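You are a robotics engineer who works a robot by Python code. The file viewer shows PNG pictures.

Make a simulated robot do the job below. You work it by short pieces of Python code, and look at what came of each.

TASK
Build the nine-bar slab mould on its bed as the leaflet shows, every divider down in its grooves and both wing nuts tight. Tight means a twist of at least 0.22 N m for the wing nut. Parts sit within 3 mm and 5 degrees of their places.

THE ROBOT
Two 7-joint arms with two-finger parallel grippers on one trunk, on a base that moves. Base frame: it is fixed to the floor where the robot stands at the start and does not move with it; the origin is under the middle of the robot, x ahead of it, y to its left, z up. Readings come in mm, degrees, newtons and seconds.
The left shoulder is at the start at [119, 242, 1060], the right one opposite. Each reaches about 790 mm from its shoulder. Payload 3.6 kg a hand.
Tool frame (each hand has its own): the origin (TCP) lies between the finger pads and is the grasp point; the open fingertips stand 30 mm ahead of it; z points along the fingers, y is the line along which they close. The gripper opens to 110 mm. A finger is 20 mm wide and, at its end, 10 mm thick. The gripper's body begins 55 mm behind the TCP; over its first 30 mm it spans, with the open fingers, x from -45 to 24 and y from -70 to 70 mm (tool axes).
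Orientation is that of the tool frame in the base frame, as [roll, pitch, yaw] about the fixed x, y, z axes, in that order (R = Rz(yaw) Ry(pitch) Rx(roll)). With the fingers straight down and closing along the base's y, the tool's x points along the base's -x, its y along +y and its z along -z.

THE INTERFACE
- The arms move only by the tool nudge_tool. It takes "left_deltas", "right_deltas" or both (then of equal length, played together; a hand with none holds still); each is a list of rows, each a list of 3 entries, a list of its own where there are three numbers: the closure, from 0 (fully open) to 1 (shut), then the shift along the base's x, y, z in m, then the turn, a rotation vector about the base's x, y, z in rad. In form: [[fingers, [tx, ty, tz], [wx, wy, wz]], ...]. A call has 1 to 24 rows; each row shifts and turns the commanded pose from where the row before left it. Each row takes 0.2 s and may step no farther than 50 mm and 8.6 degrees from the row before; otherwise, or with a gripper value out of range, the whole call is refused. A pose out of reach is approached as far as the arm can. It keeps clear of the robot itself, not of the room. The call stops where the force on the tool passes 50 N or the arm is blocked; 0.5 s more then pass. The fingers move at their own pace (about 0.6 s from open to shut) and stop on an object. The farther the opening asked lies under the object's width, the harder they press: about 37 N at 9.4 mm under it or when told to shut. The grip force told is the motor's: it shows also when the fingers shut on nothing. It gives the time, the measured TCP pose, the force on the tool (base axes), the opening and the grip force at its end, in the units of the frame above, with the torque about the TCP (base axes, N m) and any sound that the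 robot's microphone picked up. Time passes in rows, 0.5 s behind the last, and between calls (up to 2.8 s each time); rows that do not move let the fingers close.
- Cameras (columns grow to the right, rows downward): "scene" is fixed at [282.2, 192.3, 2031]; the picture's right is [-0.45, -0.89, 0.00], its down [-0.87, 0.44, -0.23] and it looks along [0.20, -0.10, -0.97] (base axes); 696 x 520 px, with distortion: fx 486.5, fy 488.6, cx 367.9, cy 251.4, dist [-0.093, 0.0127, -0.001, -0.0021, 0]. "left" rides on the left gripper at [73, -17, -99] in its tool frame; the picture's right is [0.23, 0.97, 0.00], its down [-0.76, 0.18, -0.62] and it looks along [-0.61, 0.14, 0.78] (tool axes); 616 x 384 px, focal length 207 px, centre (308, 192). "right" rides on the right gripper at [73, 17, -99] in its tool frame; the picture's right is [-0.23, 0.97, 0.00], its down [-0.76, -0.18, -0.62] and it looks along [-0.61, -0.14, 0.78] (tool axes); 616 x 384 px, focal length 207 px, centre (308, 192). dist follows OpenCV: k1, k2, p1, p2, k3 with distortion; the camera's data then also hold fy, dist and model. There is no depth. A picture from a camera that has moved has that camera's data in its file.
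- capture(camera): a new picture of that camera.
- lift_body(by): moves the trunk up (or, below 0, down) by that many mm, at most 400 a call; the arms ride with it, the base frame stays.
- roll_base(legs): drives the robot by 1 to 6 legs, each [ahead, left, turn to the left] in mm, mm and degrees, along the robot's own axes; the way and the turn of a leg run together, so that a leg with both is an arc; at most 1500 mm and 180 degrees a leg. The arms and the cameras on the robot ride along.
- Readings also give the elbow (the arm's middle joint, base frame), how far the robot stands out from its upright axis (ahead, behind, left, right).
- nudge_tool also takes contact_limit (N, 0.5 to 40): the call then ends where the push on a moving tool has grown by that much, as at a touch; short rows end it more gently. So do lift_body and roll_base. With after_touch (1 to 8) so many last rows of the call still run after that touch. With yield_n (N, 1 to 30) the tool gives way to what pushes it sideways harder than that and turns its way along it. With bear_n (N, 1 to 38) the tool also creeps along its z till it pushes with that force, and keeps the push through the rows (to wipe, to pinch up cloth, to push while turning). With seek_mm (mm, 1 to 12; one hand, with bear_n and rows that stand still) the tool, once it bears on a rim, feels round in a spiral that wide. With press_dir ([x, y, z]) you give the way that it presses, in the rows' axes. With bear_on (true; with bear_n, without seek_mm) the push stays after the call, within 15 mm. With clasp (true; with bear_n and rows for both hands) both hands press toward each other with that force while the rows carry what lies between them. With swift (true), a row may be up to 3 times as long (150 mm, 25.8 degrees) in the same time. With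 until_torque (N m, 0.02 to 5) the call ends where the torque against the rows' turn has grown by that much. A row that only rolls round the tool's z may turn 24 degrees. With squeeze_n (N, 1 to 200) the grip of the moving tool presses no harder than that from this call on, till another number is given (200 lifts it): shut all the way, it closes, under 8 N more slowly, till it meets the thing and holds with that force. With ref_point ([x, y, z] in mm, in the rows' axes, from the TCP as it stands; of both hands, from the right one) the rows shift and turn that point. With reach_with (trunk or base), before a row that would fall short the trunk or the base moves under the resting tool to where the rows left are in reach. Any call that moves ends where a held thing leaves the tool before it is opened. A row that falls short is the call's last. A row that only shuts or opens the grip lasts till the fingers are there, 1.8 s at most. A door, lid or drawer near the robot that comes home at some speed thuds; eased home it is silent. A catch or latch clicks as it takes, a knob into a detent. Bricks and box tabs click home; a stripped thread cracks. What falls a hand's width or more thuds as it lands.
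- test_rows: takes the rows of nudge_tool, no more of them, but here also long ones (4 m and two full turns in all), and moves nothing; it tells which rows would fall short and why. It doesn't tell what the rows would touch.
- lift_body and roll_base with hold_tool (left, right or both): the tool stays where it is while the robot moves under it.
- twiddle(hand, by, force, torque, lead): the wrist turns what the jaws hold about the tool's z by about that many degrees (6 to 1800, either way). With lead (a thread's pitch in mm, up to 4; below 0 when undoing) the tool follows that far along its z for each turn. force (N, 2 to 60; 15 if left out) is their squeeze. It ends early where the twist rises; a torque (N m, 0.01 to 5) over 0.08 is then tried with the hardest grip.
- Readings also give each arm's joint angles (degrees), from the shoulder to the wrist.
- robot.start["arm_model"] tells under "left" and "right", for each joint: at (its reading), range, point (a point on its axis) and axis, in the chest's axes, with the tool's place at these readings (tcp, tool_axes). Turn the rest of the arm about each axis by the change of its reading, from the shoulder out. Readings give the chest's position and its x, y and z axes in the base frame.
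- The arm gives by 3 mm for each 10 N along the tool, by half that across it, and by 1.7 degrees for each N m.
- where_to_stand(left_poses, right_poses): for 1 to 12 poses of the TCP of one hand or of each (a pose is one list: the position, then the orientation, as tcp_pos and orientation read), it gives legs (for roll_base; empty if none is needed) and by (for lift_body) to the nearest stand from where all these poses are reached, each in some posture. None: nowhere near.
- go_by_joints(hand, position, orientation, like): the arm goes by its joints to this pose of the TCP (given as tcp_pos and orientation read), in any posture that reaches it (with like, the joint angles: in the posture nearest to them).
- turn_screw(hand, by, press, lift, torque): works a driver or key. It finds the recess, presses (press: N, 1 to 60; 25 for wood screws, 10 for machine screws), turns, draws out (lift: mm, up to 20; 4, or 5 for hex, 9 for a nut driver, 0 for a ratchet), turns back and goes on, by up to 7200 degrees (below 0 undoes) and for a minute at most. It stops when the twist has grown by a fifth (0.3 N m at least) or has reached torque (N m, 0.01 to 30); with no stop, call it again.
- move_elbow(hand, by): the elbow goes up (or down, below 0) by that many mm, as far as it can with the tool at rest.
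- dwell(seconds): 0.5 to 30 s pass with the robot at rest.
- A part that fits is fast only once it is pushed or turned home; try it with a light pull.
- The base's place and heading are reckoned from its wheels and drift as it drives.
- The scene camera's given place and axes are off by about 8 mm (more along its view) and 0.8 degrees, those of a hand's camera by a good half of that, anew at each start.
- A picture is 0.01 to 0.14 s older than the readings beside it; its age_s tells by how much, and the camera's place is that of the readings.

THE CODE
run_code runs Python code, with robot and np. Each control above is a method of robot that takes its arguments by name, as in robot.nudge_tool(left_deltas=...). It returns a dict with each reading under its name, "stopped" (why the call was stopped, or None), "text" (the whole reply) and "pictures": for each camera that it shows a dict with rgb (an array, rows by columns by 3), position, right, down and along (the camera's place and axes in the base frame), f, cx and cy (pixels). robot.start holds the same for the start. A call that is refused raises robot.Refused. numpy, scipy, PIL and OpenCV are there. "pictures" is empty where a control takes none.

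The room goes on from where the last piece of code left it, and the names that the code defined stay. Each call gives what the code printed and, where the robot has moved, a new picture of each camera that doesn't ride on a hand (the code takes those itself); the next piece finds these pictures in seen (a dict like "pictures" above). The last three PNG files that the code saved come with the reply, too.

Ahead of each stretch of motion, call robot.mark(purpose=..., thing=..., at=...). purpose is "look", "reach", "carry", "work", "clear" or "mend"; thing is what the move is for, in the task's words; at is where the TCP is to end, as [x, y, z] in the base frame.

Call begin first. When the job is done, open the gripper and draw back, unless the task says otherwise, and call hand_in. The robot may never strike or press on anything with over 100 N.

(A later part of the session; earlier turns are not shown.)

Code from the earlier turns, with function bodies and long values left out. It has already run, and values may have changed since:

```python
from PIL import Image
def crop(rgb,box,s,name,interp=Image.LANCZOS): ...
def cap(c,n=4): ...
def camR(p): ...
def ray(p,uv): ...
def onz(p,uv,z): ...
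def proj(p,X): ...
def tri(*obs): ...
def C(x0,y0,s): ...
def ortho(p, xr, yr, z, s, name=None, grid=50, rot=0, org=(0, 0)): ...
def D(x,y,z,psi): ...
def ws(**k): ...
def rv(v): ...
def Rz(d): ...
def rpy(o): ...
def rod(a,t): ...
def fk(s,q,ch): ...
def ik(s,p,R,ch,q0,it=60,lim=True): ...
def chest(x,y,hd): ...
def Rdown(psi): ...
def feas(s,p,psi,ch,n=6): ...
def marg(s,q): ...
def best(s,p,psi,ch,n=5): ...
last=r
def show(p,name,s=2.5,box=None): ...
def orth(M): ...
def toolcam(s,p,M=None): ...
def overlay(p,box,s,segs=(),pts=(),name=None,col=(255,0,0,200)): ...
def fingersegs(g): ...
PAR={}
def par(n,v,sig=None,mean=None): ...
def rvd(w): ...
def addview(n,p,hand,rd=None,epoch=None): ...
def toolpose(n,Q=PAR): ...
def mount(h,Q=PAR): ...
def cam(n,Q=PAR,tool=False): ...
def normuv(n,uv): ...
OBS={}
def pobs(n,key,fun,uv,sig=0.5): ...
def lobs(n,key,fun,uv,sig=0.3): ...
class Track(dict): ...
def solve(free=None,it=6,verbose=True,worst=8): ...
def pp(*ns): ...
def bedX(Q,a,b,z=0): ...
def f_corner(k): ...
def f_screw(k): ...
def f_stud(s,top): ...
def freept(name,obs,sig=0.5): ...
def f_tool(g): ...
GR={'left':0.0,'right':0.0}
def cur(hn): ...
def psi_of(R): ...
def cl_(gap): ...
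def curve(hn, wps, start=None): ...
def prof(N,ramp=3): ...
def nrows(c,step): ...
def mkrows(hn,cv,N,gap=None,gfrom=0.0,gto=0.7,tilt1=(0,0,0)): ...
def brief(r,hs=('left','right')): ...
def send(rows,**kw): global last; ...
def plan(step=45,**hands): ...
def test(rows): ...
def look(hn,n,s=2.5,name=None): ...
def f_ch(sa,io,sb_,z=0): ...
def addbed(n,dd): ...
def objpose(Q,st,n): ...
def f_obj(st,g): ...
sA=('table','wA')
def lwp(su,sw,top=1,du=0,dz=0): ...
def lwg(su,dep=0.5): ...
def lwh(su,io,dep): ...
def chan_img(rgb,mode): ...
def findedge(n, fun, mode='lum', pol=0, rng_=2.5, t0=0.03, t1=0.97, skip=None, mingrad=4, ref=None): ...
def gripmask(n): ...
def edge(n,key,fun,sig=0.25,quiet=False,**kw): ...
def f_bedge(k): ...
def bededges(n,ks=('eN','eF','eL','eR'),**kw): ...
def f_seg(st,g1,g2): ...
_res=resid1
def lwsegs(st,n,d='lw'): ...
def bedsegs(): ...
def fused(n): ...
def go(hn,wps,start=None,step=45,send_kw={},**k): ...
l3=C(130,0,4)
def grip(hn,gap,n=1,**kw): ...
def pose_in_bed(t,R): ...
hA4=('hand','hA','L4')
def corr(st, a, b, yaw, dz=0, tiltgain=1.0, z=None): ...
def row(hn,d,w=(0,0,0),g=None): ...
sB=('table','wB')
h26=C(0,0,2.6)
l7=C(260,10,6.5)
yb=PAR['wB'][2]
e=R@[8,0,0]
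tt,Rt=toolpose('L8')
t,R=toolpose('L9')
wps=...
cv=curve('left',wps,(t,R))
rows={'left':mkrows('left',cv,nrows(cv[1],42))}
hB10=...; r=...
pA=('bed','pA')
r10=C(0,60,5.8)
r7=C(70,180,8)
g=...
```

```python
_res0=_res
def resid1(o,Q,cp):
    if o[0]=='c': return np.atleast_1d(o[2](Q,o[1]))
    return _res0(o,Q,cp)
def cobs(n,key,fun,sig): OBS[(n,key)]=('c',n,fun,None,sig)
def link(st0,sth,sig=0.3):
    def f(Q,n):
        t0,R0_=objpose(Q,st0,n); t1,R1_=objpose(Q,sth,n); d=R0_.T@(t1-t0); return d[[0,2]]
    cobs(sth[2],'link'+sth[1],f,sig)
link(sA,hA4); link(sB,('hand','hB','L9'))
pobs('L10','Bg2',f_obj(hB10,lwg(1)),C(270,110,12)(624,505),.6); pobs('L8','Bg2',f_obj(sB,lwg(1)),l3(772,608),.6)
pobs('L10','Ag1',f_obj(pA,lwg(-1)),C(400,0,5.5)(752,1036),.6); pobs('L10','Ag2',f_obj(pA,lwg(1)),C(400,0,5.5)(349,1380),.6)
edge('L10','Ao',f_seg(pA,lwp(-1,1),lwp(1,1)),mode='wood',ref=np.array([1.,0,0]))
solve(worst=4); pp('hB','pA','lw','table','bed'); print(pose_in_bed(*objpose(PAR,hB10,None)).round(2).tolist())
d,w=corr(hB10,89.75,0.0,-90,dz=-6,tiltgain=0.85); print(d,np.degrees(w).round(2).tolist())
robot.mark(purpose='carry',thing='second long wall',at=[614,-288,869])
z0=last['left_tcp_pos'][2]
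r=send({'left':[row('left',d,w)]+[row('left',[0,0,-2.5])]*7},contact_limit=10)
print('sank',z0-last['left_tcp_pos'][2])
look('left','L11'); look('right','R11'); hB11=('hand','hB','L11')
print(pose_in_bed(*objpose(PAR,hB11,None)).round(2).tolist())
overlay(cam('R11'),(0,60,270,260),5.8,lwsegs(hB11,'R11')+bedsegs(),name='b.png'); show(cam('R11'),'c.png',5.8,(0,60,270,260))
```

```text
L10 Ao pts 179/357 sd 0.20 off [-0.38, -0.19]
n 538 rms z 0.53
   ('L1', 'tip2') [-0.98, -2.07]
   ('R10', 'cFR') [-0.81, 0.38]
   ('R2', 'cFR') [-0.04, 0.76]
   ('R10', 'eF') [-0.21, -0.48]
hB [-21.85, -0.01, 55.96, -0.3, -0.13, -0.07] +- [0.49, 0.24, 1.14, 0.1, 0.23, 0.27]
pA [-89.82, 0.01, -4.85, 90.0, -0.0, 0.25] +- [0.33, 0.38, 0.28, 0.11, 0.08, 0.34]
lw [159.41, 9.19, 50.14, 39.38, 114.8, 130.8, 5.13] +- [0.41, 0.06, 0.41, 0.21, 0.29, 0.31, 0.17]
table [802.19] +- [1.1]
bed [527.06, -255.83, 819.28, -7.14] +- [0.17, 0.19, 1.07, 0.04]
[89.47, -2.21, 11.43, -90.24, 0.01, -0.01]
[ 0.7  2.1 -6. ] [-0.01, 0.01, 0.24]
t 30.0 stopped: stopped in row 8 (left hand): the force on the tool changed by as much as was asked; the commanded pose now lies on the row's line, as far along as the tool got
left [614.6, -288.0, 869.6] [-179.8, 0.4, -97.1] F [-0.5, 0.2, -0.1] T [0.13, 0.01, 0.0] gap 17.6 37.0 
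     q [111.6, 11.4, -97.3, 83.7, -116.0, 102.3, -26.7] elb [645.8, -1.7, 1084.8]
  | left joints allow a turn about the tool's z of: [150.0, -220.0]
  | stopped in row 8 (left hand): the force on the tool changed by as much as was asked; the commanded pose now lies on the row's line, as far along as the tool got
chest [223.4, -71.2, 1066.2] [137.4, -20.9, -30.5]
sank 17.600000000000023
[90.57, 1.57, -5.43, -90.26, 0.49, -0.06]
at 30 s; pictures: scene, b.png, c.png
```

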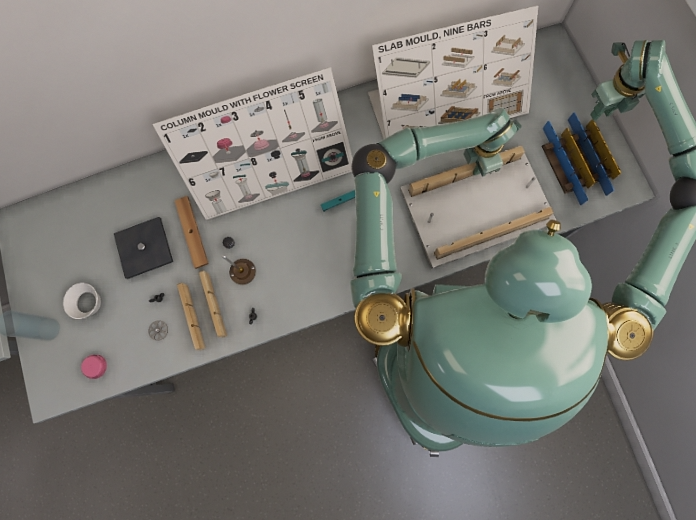

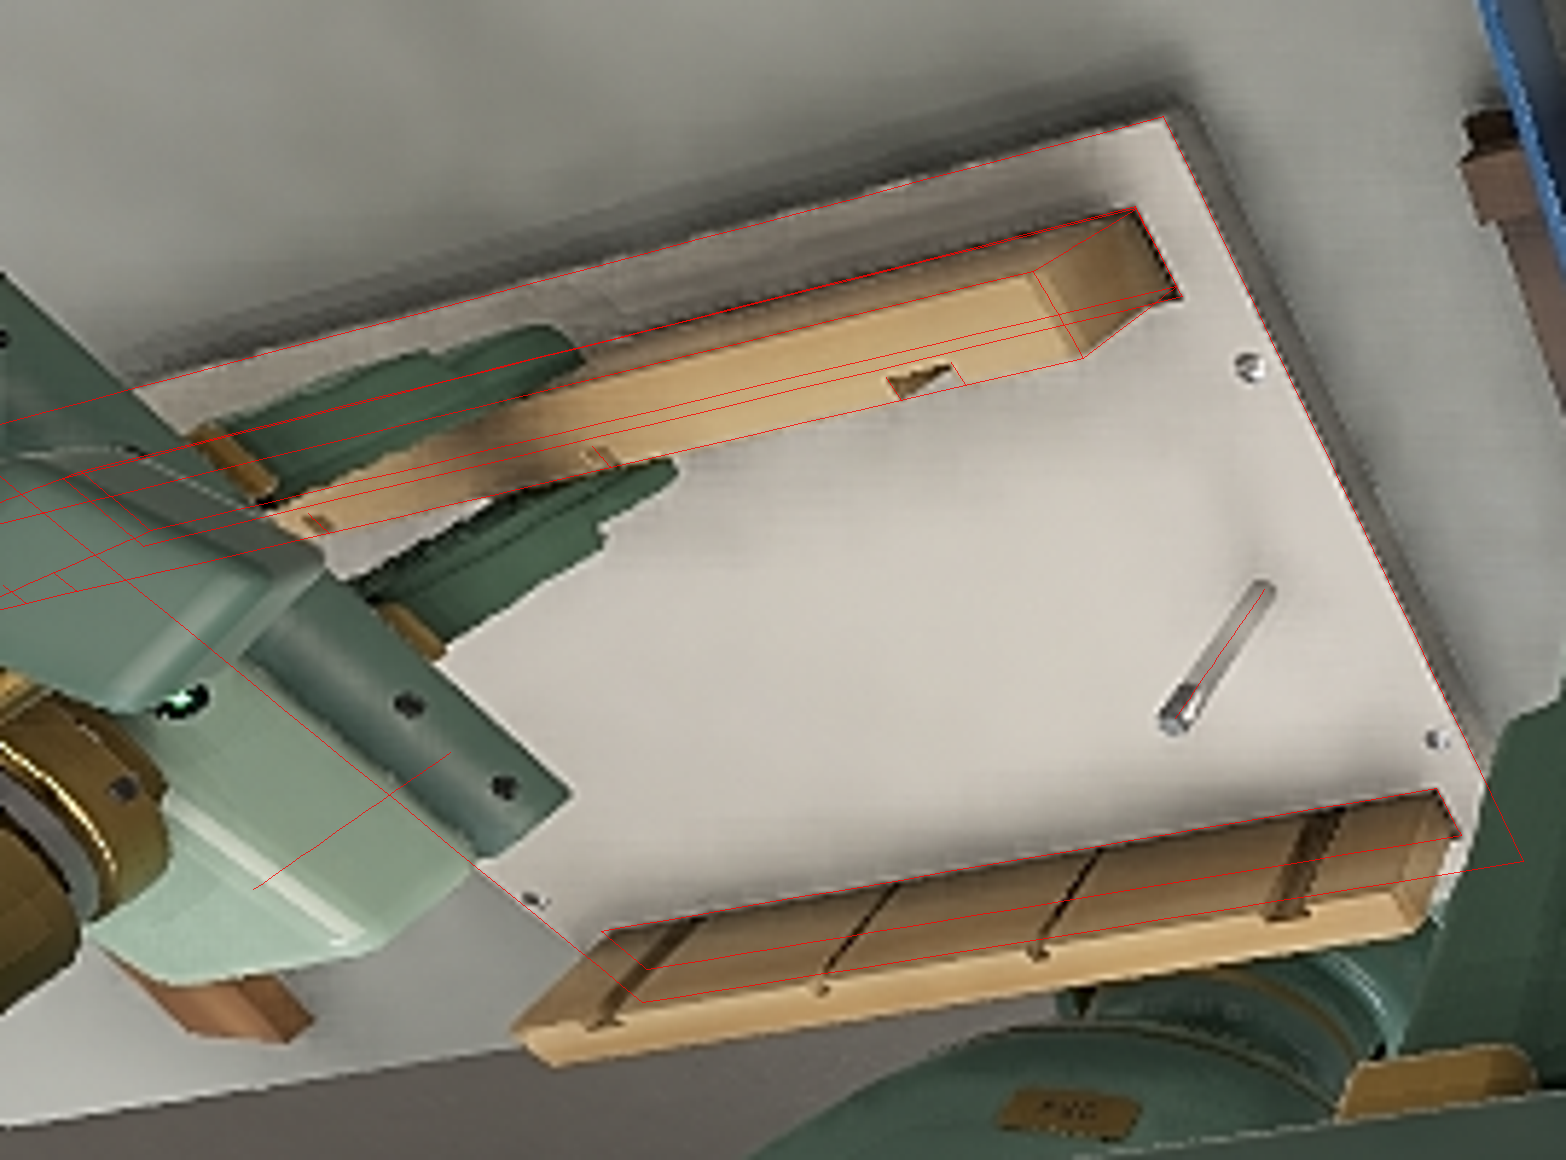

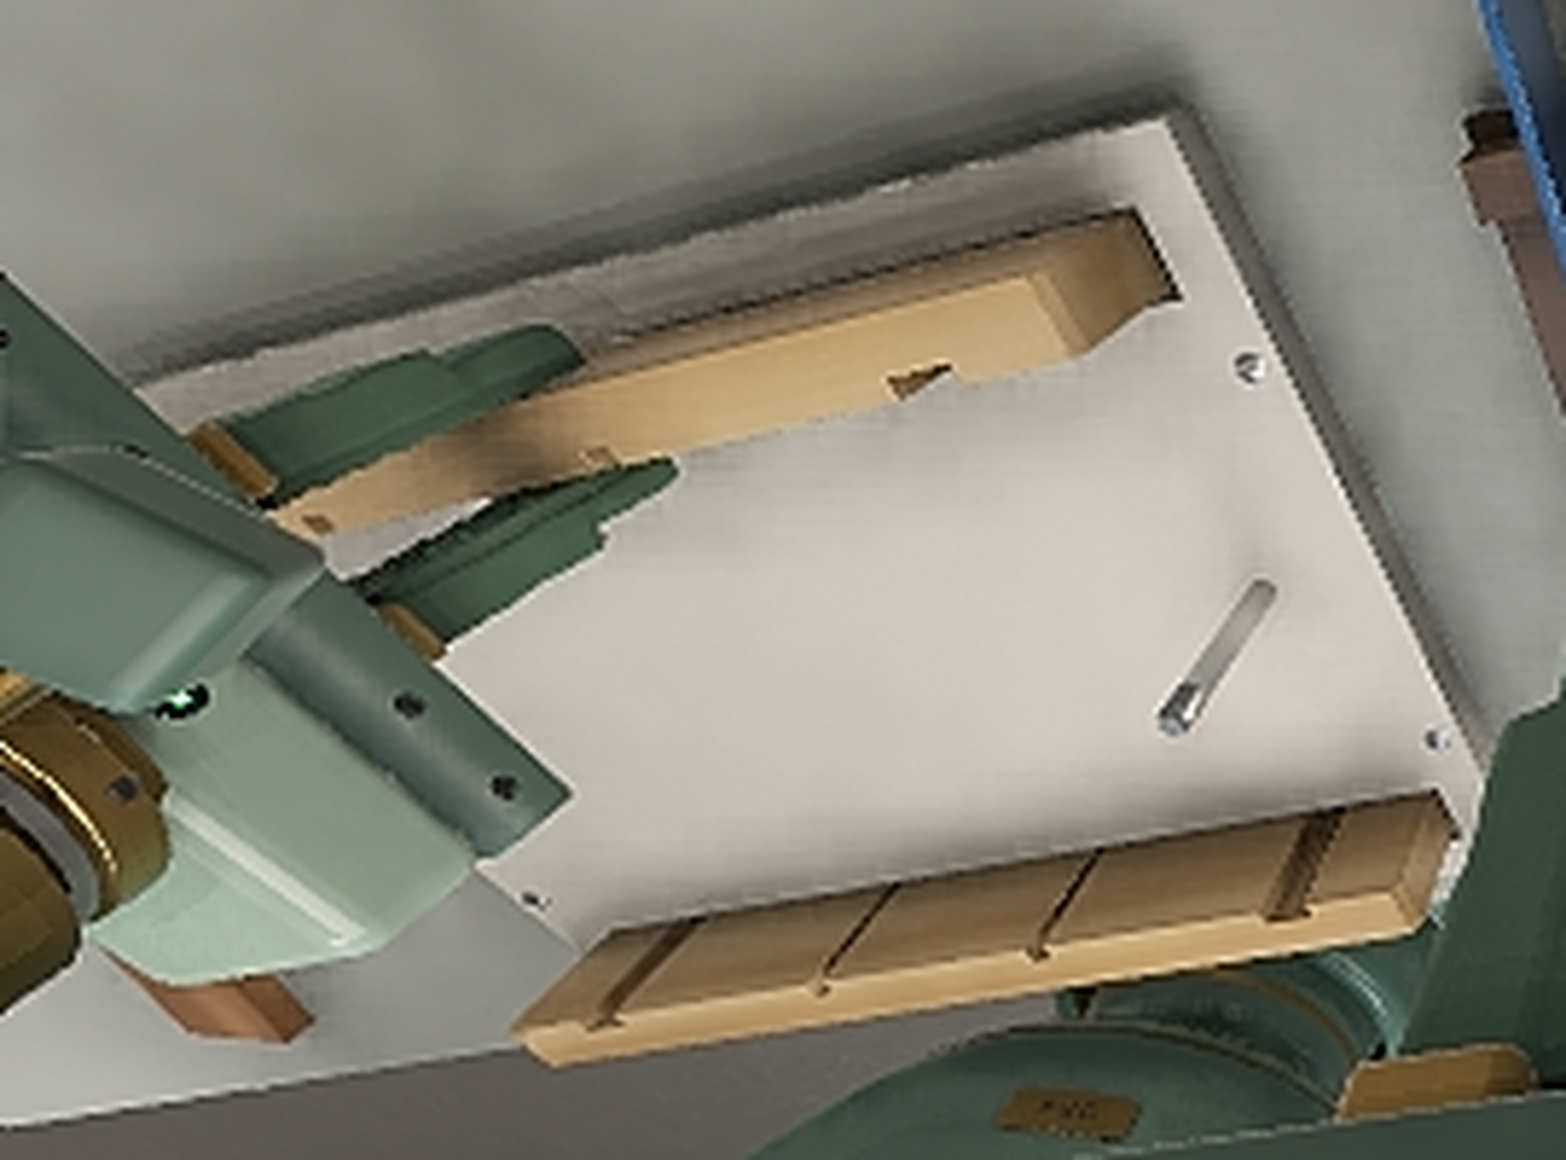

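```python
par('pB',[89.75,0,-5,-90,0,0],[1,2,2,0.5,1,1]); pB=('bed','pB')
addbed('R11',dict(cFR=r10(1168,115),sFR=r10(1250,368),sNR=r10(1437,739),sNL=r10(534,899),tR=r10(1174,722),bR=r10(1264,589)))
bededges('R11',('eF','eR')); bededges('L11',('eF',))
for key,g,uv,sg in [('g1',lwg(-1),(317,524),.5),('g2',lwg(1),(598,456),.8),('hi0',lwh(1,0,0),(900,401),.6),('hi1',lwh(1,0,1),(887,378),.6)]:
    pobs('R11','B'+key,f_obj(pB,g),r10(*uv),sg)
edge('R11','Bg',f_seg(pB,lwp(-1,-1),lwp(1,-1)),mode='wood',ref=np.array([1.,0,0]),t0=0.7,t1=0.97,skip=lambda t:0.85<t<0.92)
edge('L11','Bg',f_seg(pB,lwp(-1,-1),lwp(1,-1)),mode='wood',ref=np.array([1.,0,0]))
for n in ('R11','L11'): edge(n,'Ao',f_seg(pA,lwp(-1,1),lwp(1,1)),mode='wood',ref=np.array([1.,0,0]))
edge('L11','kNi',lambda Q,n:np.array([f_ch(-1,0,1)(Q,n),f_ch(-1,0,-1)(Q,n)]),ref=np.array([1.,0,0]),sig=0.4)
solve(worst=3); pp('pB','v_L11')
overlay(cam('L11'),(270,0,616,270),4.5,lwsegs(pA,'L11')+lwsegs(pB,'L11'),name='a.png')
a=cam('L10')['rgb'][110:210,270:370].astype(float); b=cam('L11')['rgb'][110:210,270:370].astype(float)
Image.fromarray(np.hstack([a,b]).astype(np.uint8)).resize((1600,800),Image.BICUBIC).save('b.png')
```

```text
R11 eF pts 253/280 sd 0.31 off [-0.39, -0.63]
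R11 eR pts 169/191 sd 0.20 off [-0.0, -0.03]
L11 eF pts 225/379 sd 0.20 off [-0.01, -0.1]
R11 Bg pts 63/86 sd 0.21 off [-0.47, -0.52]
L11 Bg pts 268/444 sd 0.20 off [-1.19, -2.05]
R11 Ao pts 167/204 sd 0.21 off [-0.26, -0.16]
L11 Ao pts 65/325 sd 0.20 off [0.23, 0.61]
L11 kNi pts 374/438 sd 0.20 off [-0.15, -0.61]
n 574 rms z 0.54
   ('L1', 'tip2') [-1.0, -2.08]
   ('R11', 'cFR') [-0.8, 0.16]
   ('R10', 'cFR') [-0.79, 0.36]
pB [90.2, 0.28, -4.58, -90.11, 0.28, 0.43] +- [0.68, 1.58, 1.19, 0.13, 0.4, 0.77]
v_L11 [-0.06, 0.01, 0.22, 0.0, -0.0, -0.01] +- [0.2, 0.4, 0.25, 0.05, 0.05, 0.05]
at 30 s; pictures: a.png, b.png
```

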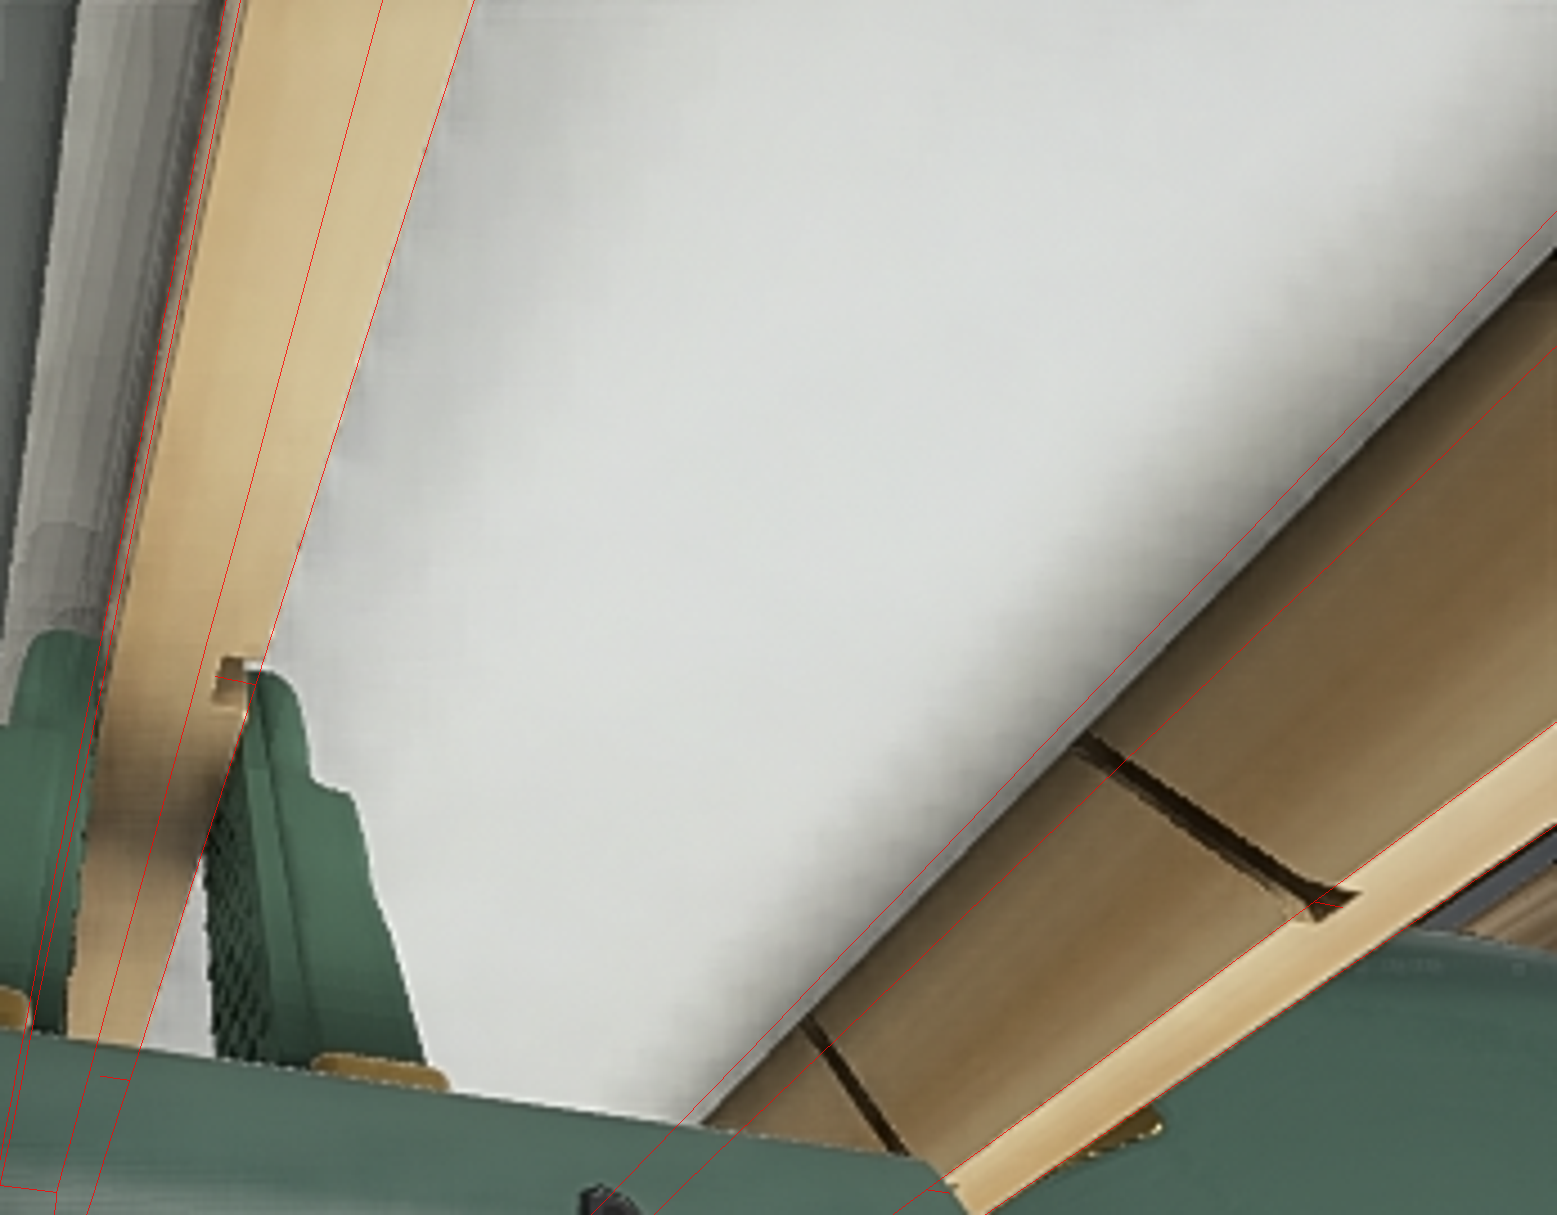

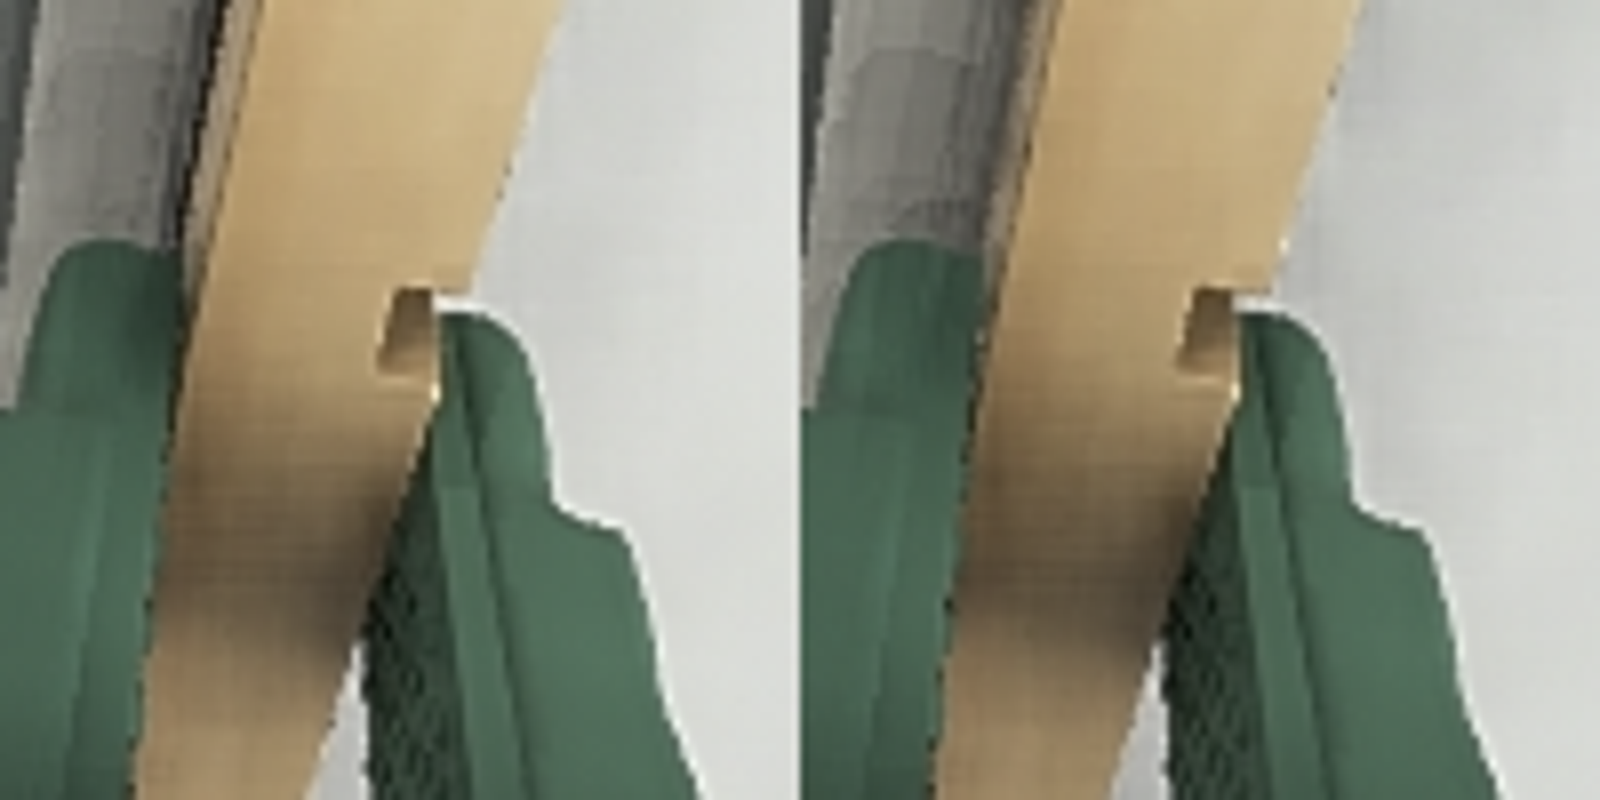

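```python
ortho(cam('S5'),(480,720),(350,640),847,5,'a.png',grid=20).size
show(cam('R0'),'b.png',12,(530,90,616,190)); show(cam('L7'),'c.png',10,(0,150,170,260))
```

```text
at 30 s; pictures: a.png, b.png, c.png
```

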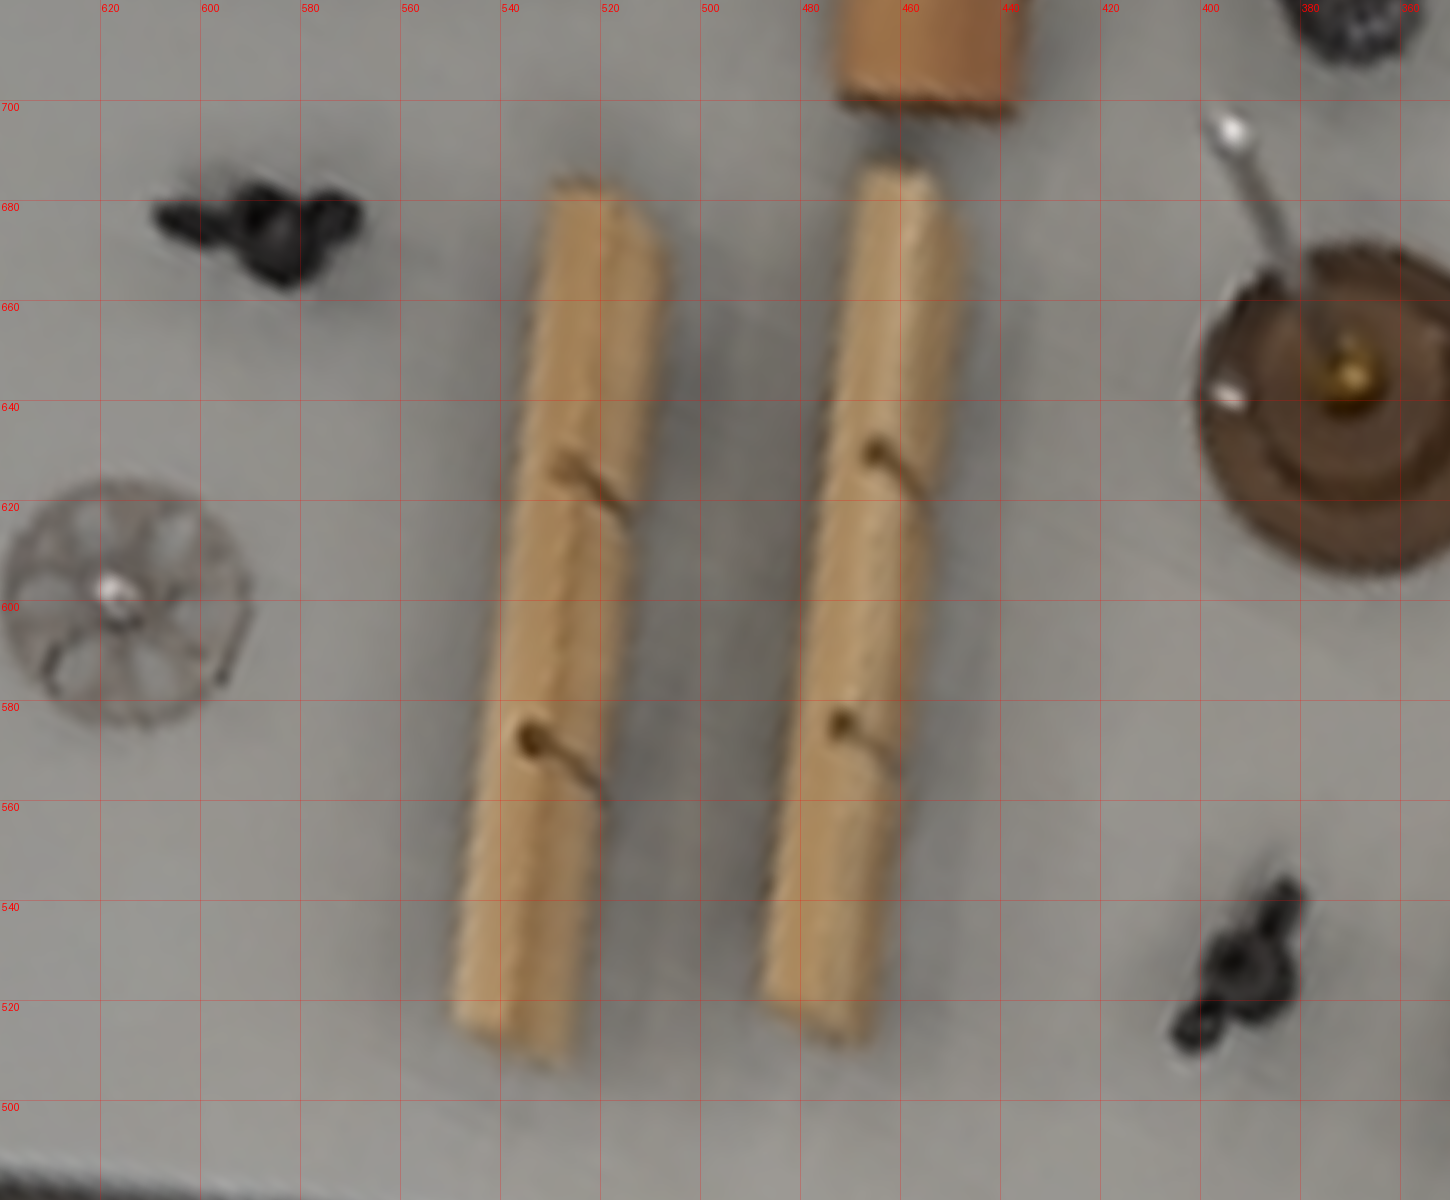

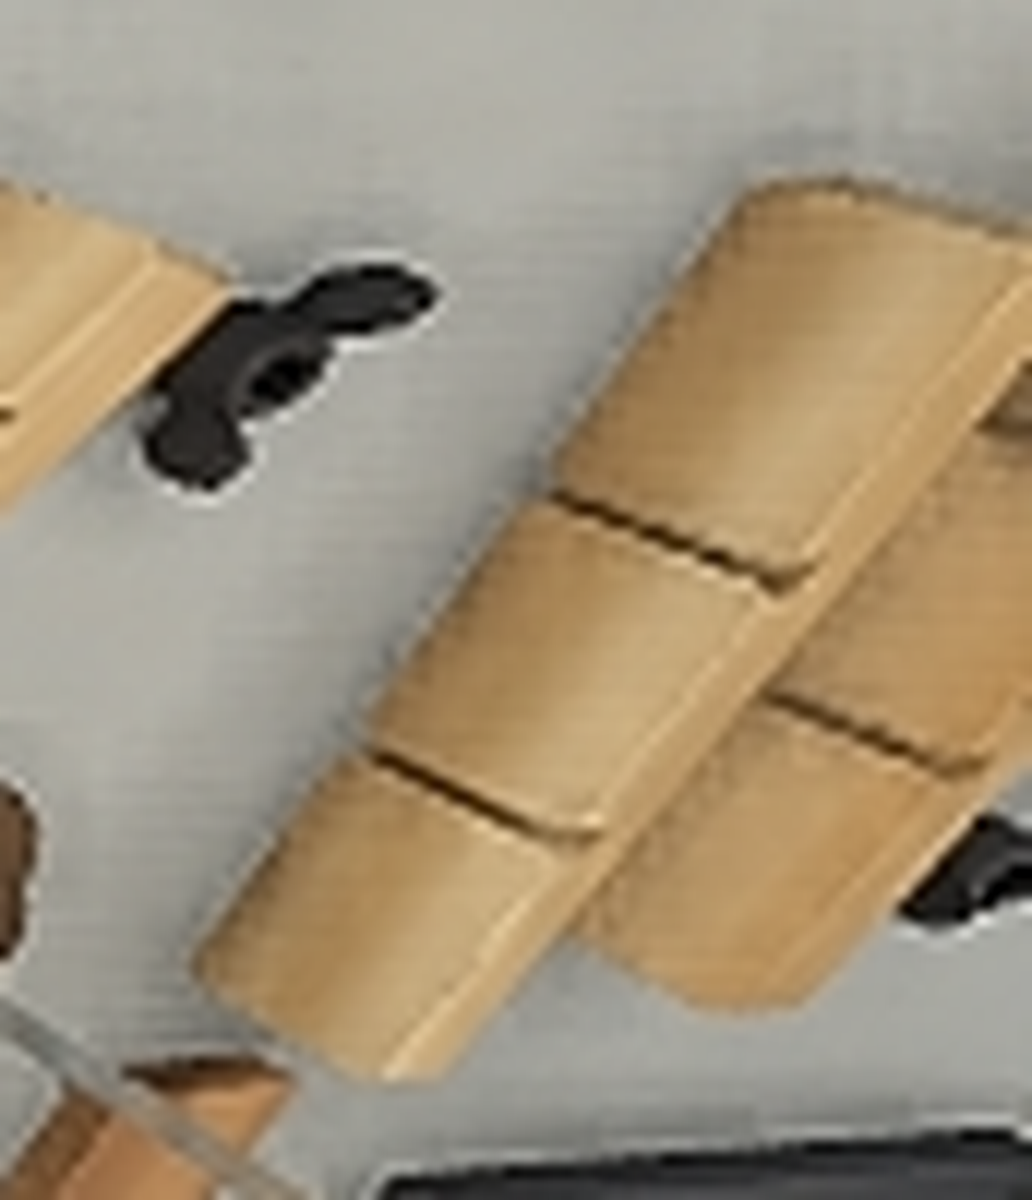

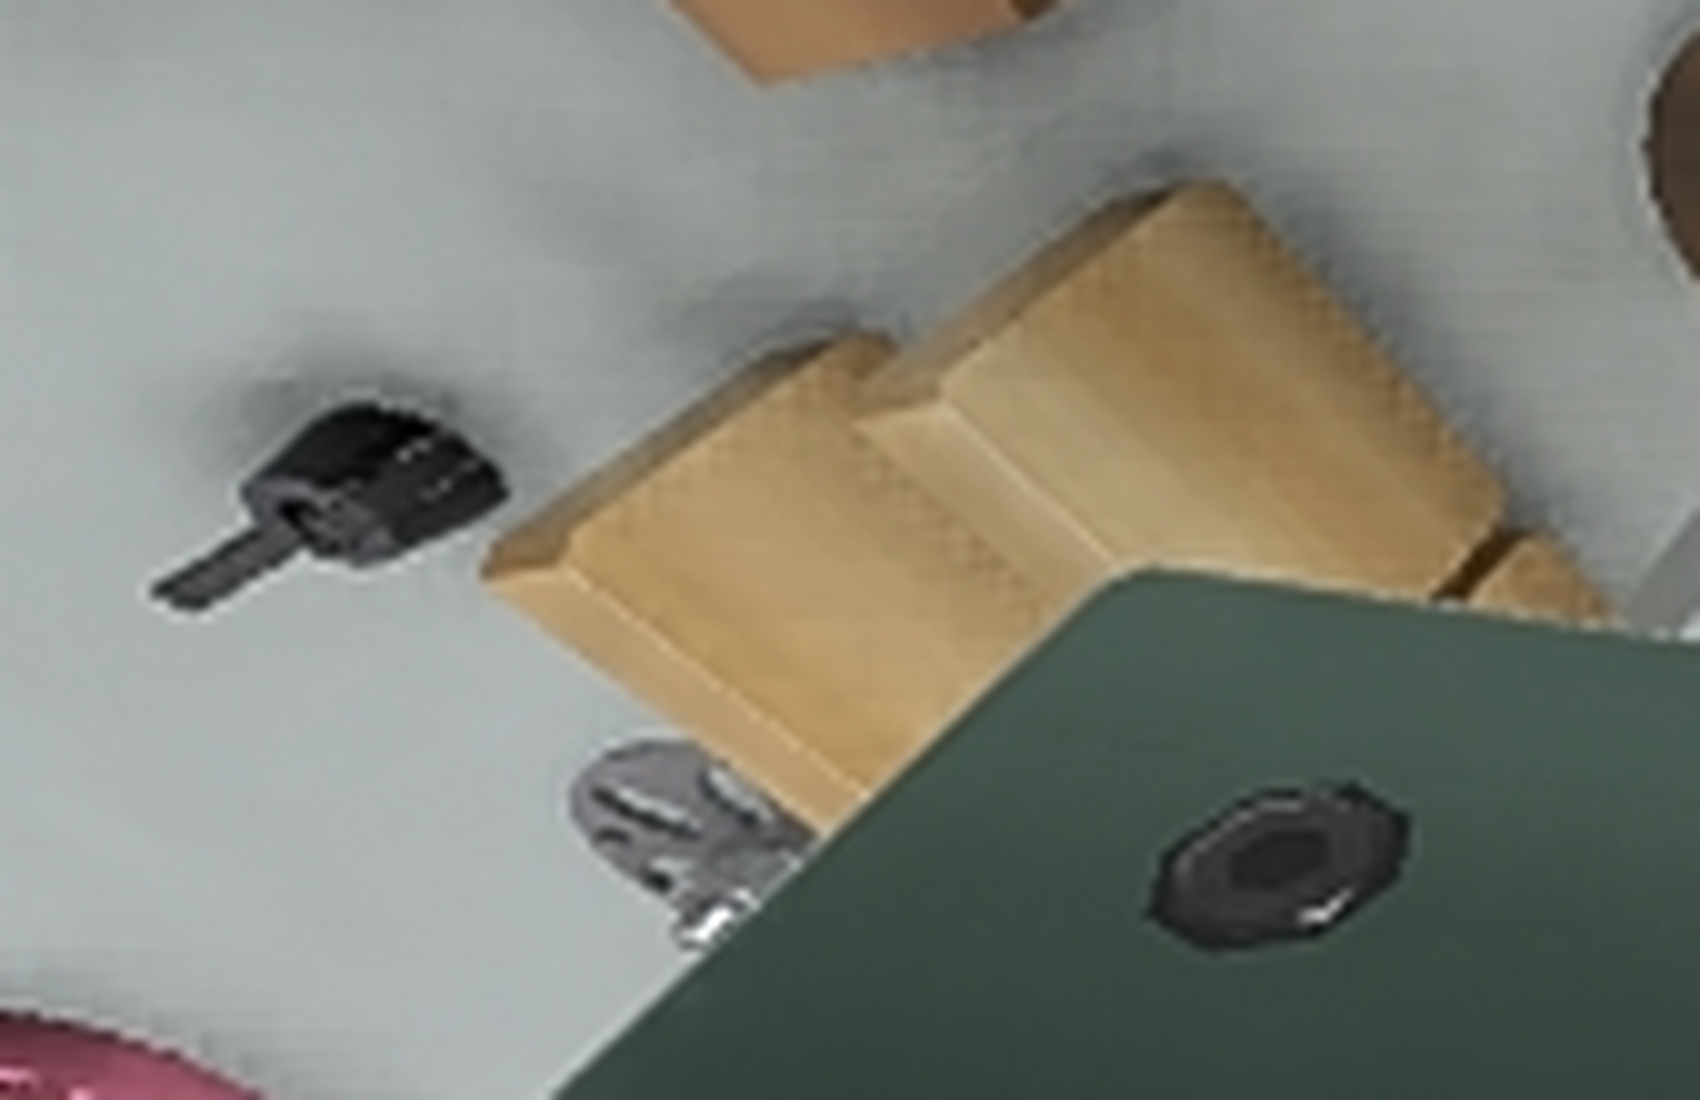

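```python
par('ew',[85,6,45,27.5,5],[2,0.7,2,1.5,1]); par('wE1',[603,471.5,-7]); par('wE2',[599.5,533,-7]); sE1=('table','wE1'); sE2=('table','wE2')
def ewp(su,sw,top=1,du=0,dz=0): return lambda Q:(su*(Q['ew'][0]-du),sw*Q['ew'][1],Q['ew'][2]*top-dz)
def ewg(su,dep=0.5): return lambda Q:(su*Q['ew'][3],-Q['ew'][1]+dep*Q['ew'][4],Q['ew'][2])
def ewsegs(st,n):
    f=lambda *g:f_obj(st,lambda Q:[x(Q) for x in g])(PAR,n); o=[]
    for top in (0,1):
        for s in (-1,1): o+=[f(ewp(-1,s,top),ewp(1,s,top)),f(ewp(s,-1,top),ewp(s,1,top))]
    for su in (-1,1):
        for sw in (-1,1): o.append(f(ewp(su,sw,0),ewp(su,sw,1)))
        o+=[f(ewg(su,0),ewg(su,1))]
    return o
def leave_and_go(hn,wps,start,gap0,gap=None,clear_thing='',thing='',step=45,purpose='reach',**k):
    g=GR[hn]; GR[hn]=cl_(gap0); cv=curve(hn,wps,start); rows=[row(hn,[0,0,0])]+mkrows(hn,cv,nrows(cv[1],step),gap=gap,gfrom=0.3,gto=0.8,**k); GR[hn]=g
    r=test({hn:rows})
    if 'every row' not in r['text']: return False
    robot.mark(purpose='clear',thing=clear_thing,at=[round(float(x)) for x in wps[0][:3]])
    r=send({hn:rows[:1]})
    if r['stopped']: return False
    robot.mark(purpose=purpose,thing=thing,at=[round(float(x)) for x in wps[-1][:3]])
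    r=send({hn:rows[1:]}); return not r['stopped']
t0,R0_=toolpose('L11')
ok=leave_and_go('left',[(t0[0],t0[1],905,262.9),(625,-230,950,270),(630,50,975,305),(585,270,985,335),(555,390,975,350),(600,468,950,353),(632,468,915,353)],(t0,R0_),40,gap=34,clear_thing='second long wall',thing='end wall')
if ok:
    look('left','L12'); look('right','R12')
    overlay(cam('L12'),(0,0,616,300),2.6,ewsegs(sE1,'L12')+ewsegs(sE2,'L12'),name='a.png'); show(cam('R12'),'c.png',5.8,(0,60,270,260))
```

```text
24 rows: every row is in reach
t 30.7 stopped: None
left [613.3, -289.3, 869.6] [-180.0, 0.0, -97.1] F [0.7, 0.1, 0.5] T [0.02, 0.03, 0.02] gap 40.4 0.0 
     q [111.3, 11.5, -97.1, 83.8, -116.0, 102.0, -26.5] elb [646.5, -1.9, 1083.4]
  | left joints allow a turn about the tool's z of: [150.0, -220.0]
chest [223.4, -71.1, 1066.2] [137.4, -20.9, -30.5]
t 35.7 stopped: None
left [633.9, 466.8, 913.3] [179.8, -0.2, -7.1] F [-0.5, 1.0, 0.4] T [0.0, 0.0, 0.0] gap 33.8 0.1 
     q [108.1, 128.2, -81.9, 98.0, -132.6, 123.5, -49.6] elb [348.4, 440.0, 1054.8]
  | left joints allow a turn about the tool's z of: [130.0, -240.0]
chest [223.5, -71.3, 1063.4] [137.4, -20.9, -30.5]
at 36 s; pictures: scene, a.png, c.png
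```

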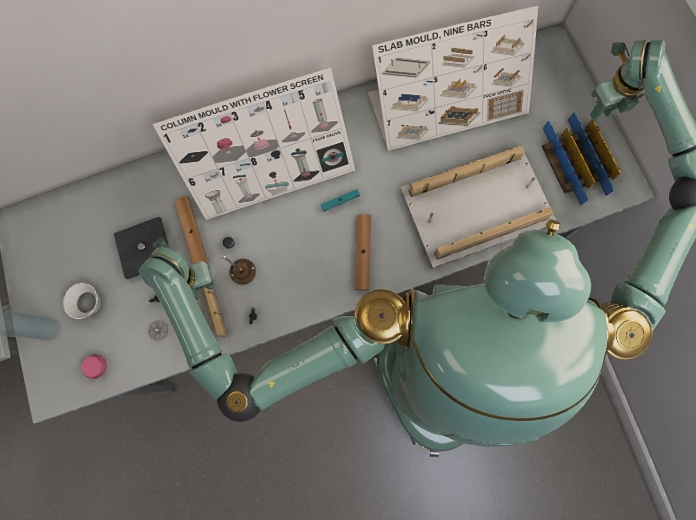

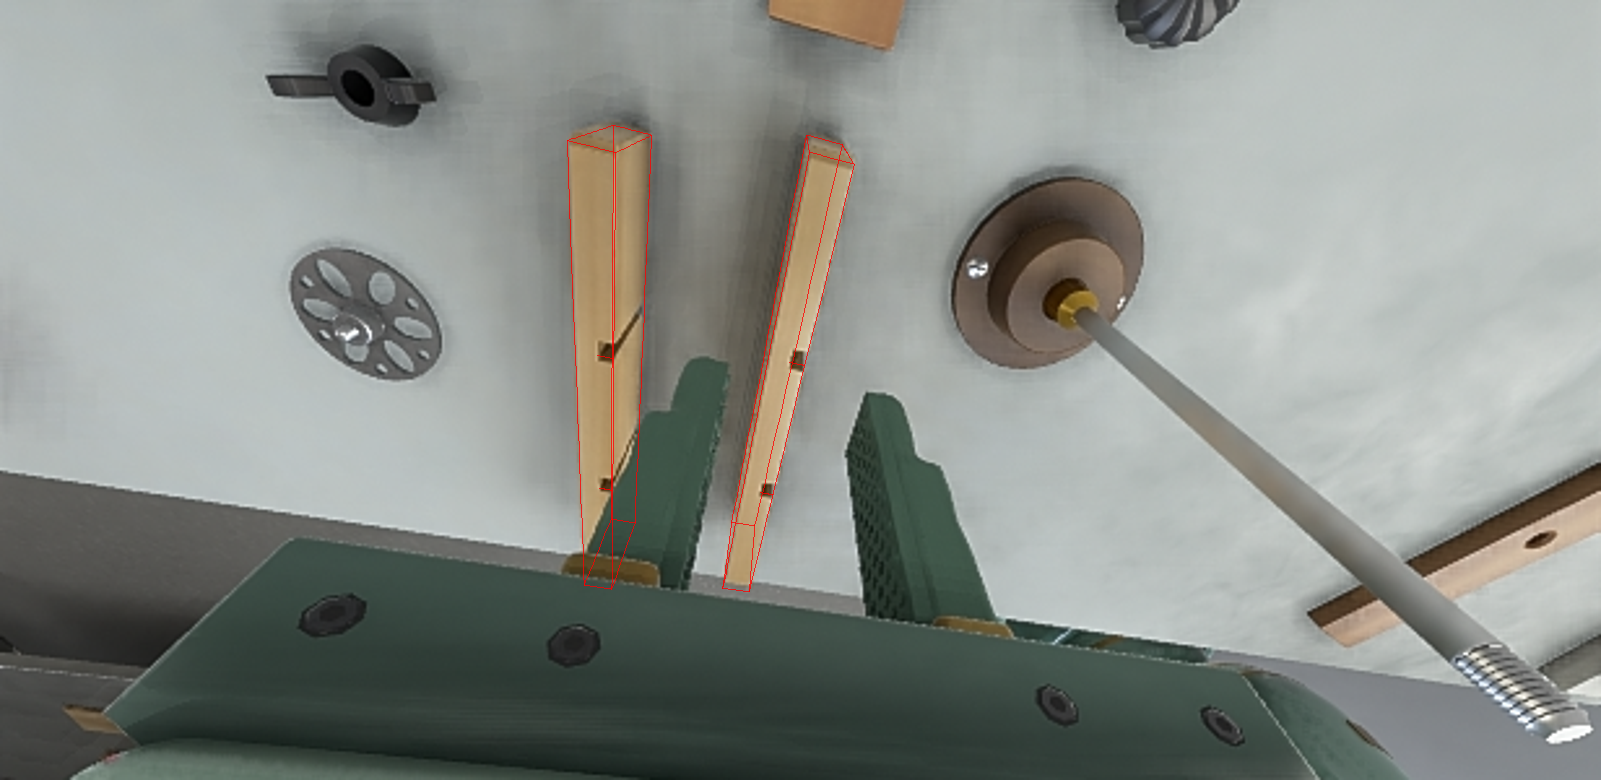

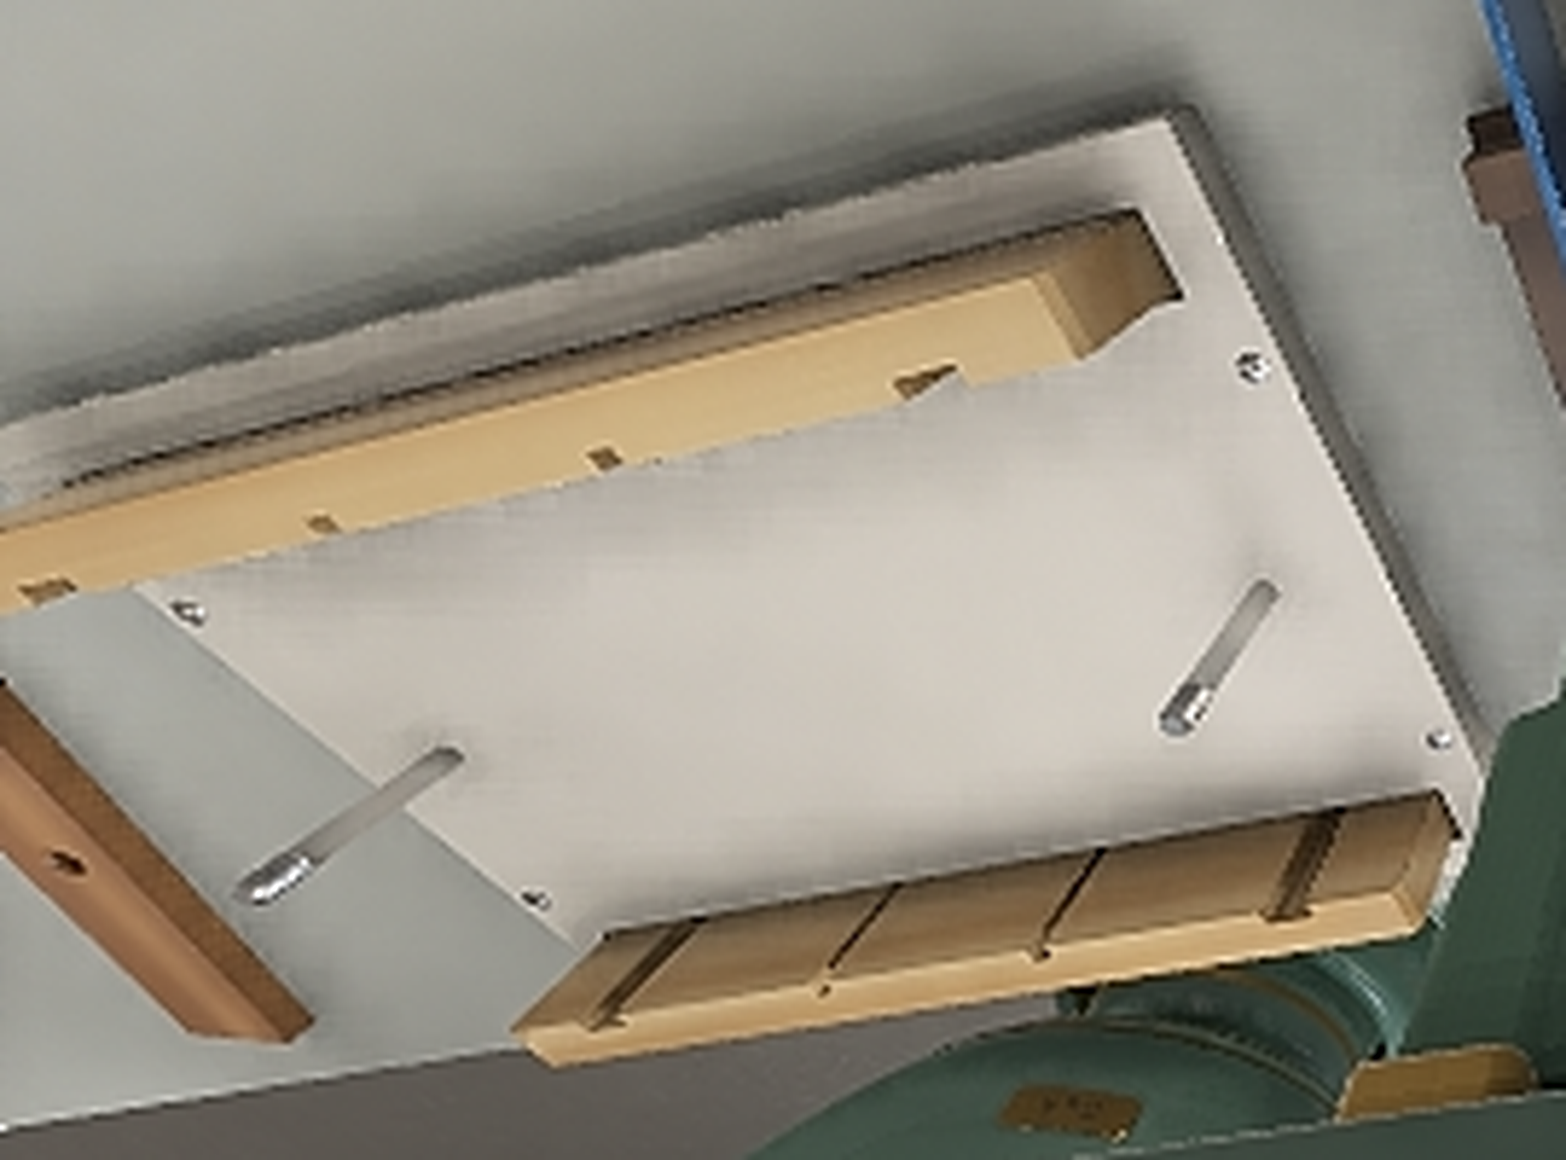

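```python
show(cam('L12'),'a.png',7.5,(205,35,345,235))
addbed('R12',dict(cFR=r10(1169,114),sFR=r10(1253,367),sNR=r10(1439,739),sNL=r10(536,899),sFL=r10(189,610),tR=r10(1176,722),bR=r10(1267,589),bL=r10(450,756),tL=r10(252,895)))
bededges('R12',('eF','eR')); edge('R12','eL',f_bedge('eL'),ref=np.array([0,-1.,0]),t0=0.1,t1=0.75)
# the seated far wall gets a fresh pose
par('pB2',[89.75,0,-5,-90,0,0],[0.4,0.6,0.3,0.15,0.1,0.4]); pB=('bed','pB2')
for key,g,uv,sg in [('g1',lwg(-1),(322,525),.5),('g2',lwg(1),(604,459),.5),('hi0',lwh(1,0,0),(906,401),.6),('hi1',lwh(1,0,1),(892,379),.6),('hi20',lwh(-1,0,0),(78,592),.7),('ho21',lwh(-1,1,1),(17,588),.7)]:
    pobs('R12','B'+key,f_obj(pB,g),r10(*uv),sg)
edge('R12','Bg',f_seg(pB,lwp(-1,-1),lwp(1,-1)),mode='wood',ref=np.array([1.,0,0]),skip=lambda t:0.85<t<0.92)
edge('R12','Ao',f_seg(pA,lwp(-1,1),lwp(1,1)),mode='wood',ref=np.array([1.,0,0]))
pobs('L12','brass',lambda Q,n:Q['brass'],h26(1080,310),2.0); pobs('L12','hole1',lambda Q,n:Q['hole1'],h26(1540,540),0.7)
edge('L12','E1g',f_seg(sE1,ewp(-1,-1),ewp(1,-1)),mode='wood',ref=np.array([0,1.,0]))
edge('L12','E1o',f_seg(sE1,ewp(-1,1),ewp(1,1)),mode='wood',ref=np.array([0,-1.,0]),sig=0.5)
edge('L12','E2o',f_seg(sE2,ewp(-1,1),ewp(1,1)),mode='wood',ref=np.array([0,-1.,0]))
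edge('L12','E2gb',f_seg(sE2,ewp(-1,-1,0),ewp(1,-1,0)),mode='wood',ref=np.array([0,1.,0]),t0=0.45,t1=0.92,sig=0.4)
edge('R0','E1o',f_seg(sE1,ewp(-1,1),ewp(1,1)),mode='wood',ref=np.array([0,-1.,0]),t0=0.8,t1=0.98,sig=0.5)
edge('R0','E1gb',f_seg(sE1,ewp(-1,-1,0),ewp(1,-1,0)),mode='wood',ref=np.array([0,0,1.]),sig=0.5)
edge('L7','E2o',f_seg(sE2,ewp(-1,1),ewp(1,1)),mode='wood',ref=np.array([0,-1.,0]),t0=0.7,t1=0.98,sig=0.4)
edge('L7','E1gb',f_seg(sE1,ewp(-1,-1,0),ewp(1,-1,0)),mode='wood',ref=np.array([0,0,1.]),t0=0.68,t1=0.95,sig=0.4)
```

```text
R12 eF pts 280/280 sd 0.37 off [-0.47, -0.43]
R12 eR pts 169/191 sd 0.20 off [0.37, 0.46]
R12 eL pts 115/134 sd 0.20 off [0.42, 0.54]
R12 Bg pts 227/259 sd 0.20 off [-0.62, -0.55]
R12 Ao pts 168/205 sd 0.20 off [0.28, 0.37]
L12 E1g pts 215/226 sd 0.23 off [0.01, 0.24]
L12 E1o pts 228/228 sd 0.77 off [-1.0, -1.08]
L12 E2o pts 215/228 sd 0.22 off [-0.07, 0.36]
L12 E2gb pts 107/115 sd 0.20 off [-0.36, -0.25]
R0 E1o pts 20/20 sd 0.20 off [-0.31, -0.2]
R0 E1gb pts 100/110 sd 0.20 off [-0.65, -0.59]
L7 E2o pts 59/64 sd 0.20 off [0.83, 1.05]
L7 E1gb pts 52/53 sd 0.20 off [0.38, 0.41]
at 36 s; pictures: a.png
```

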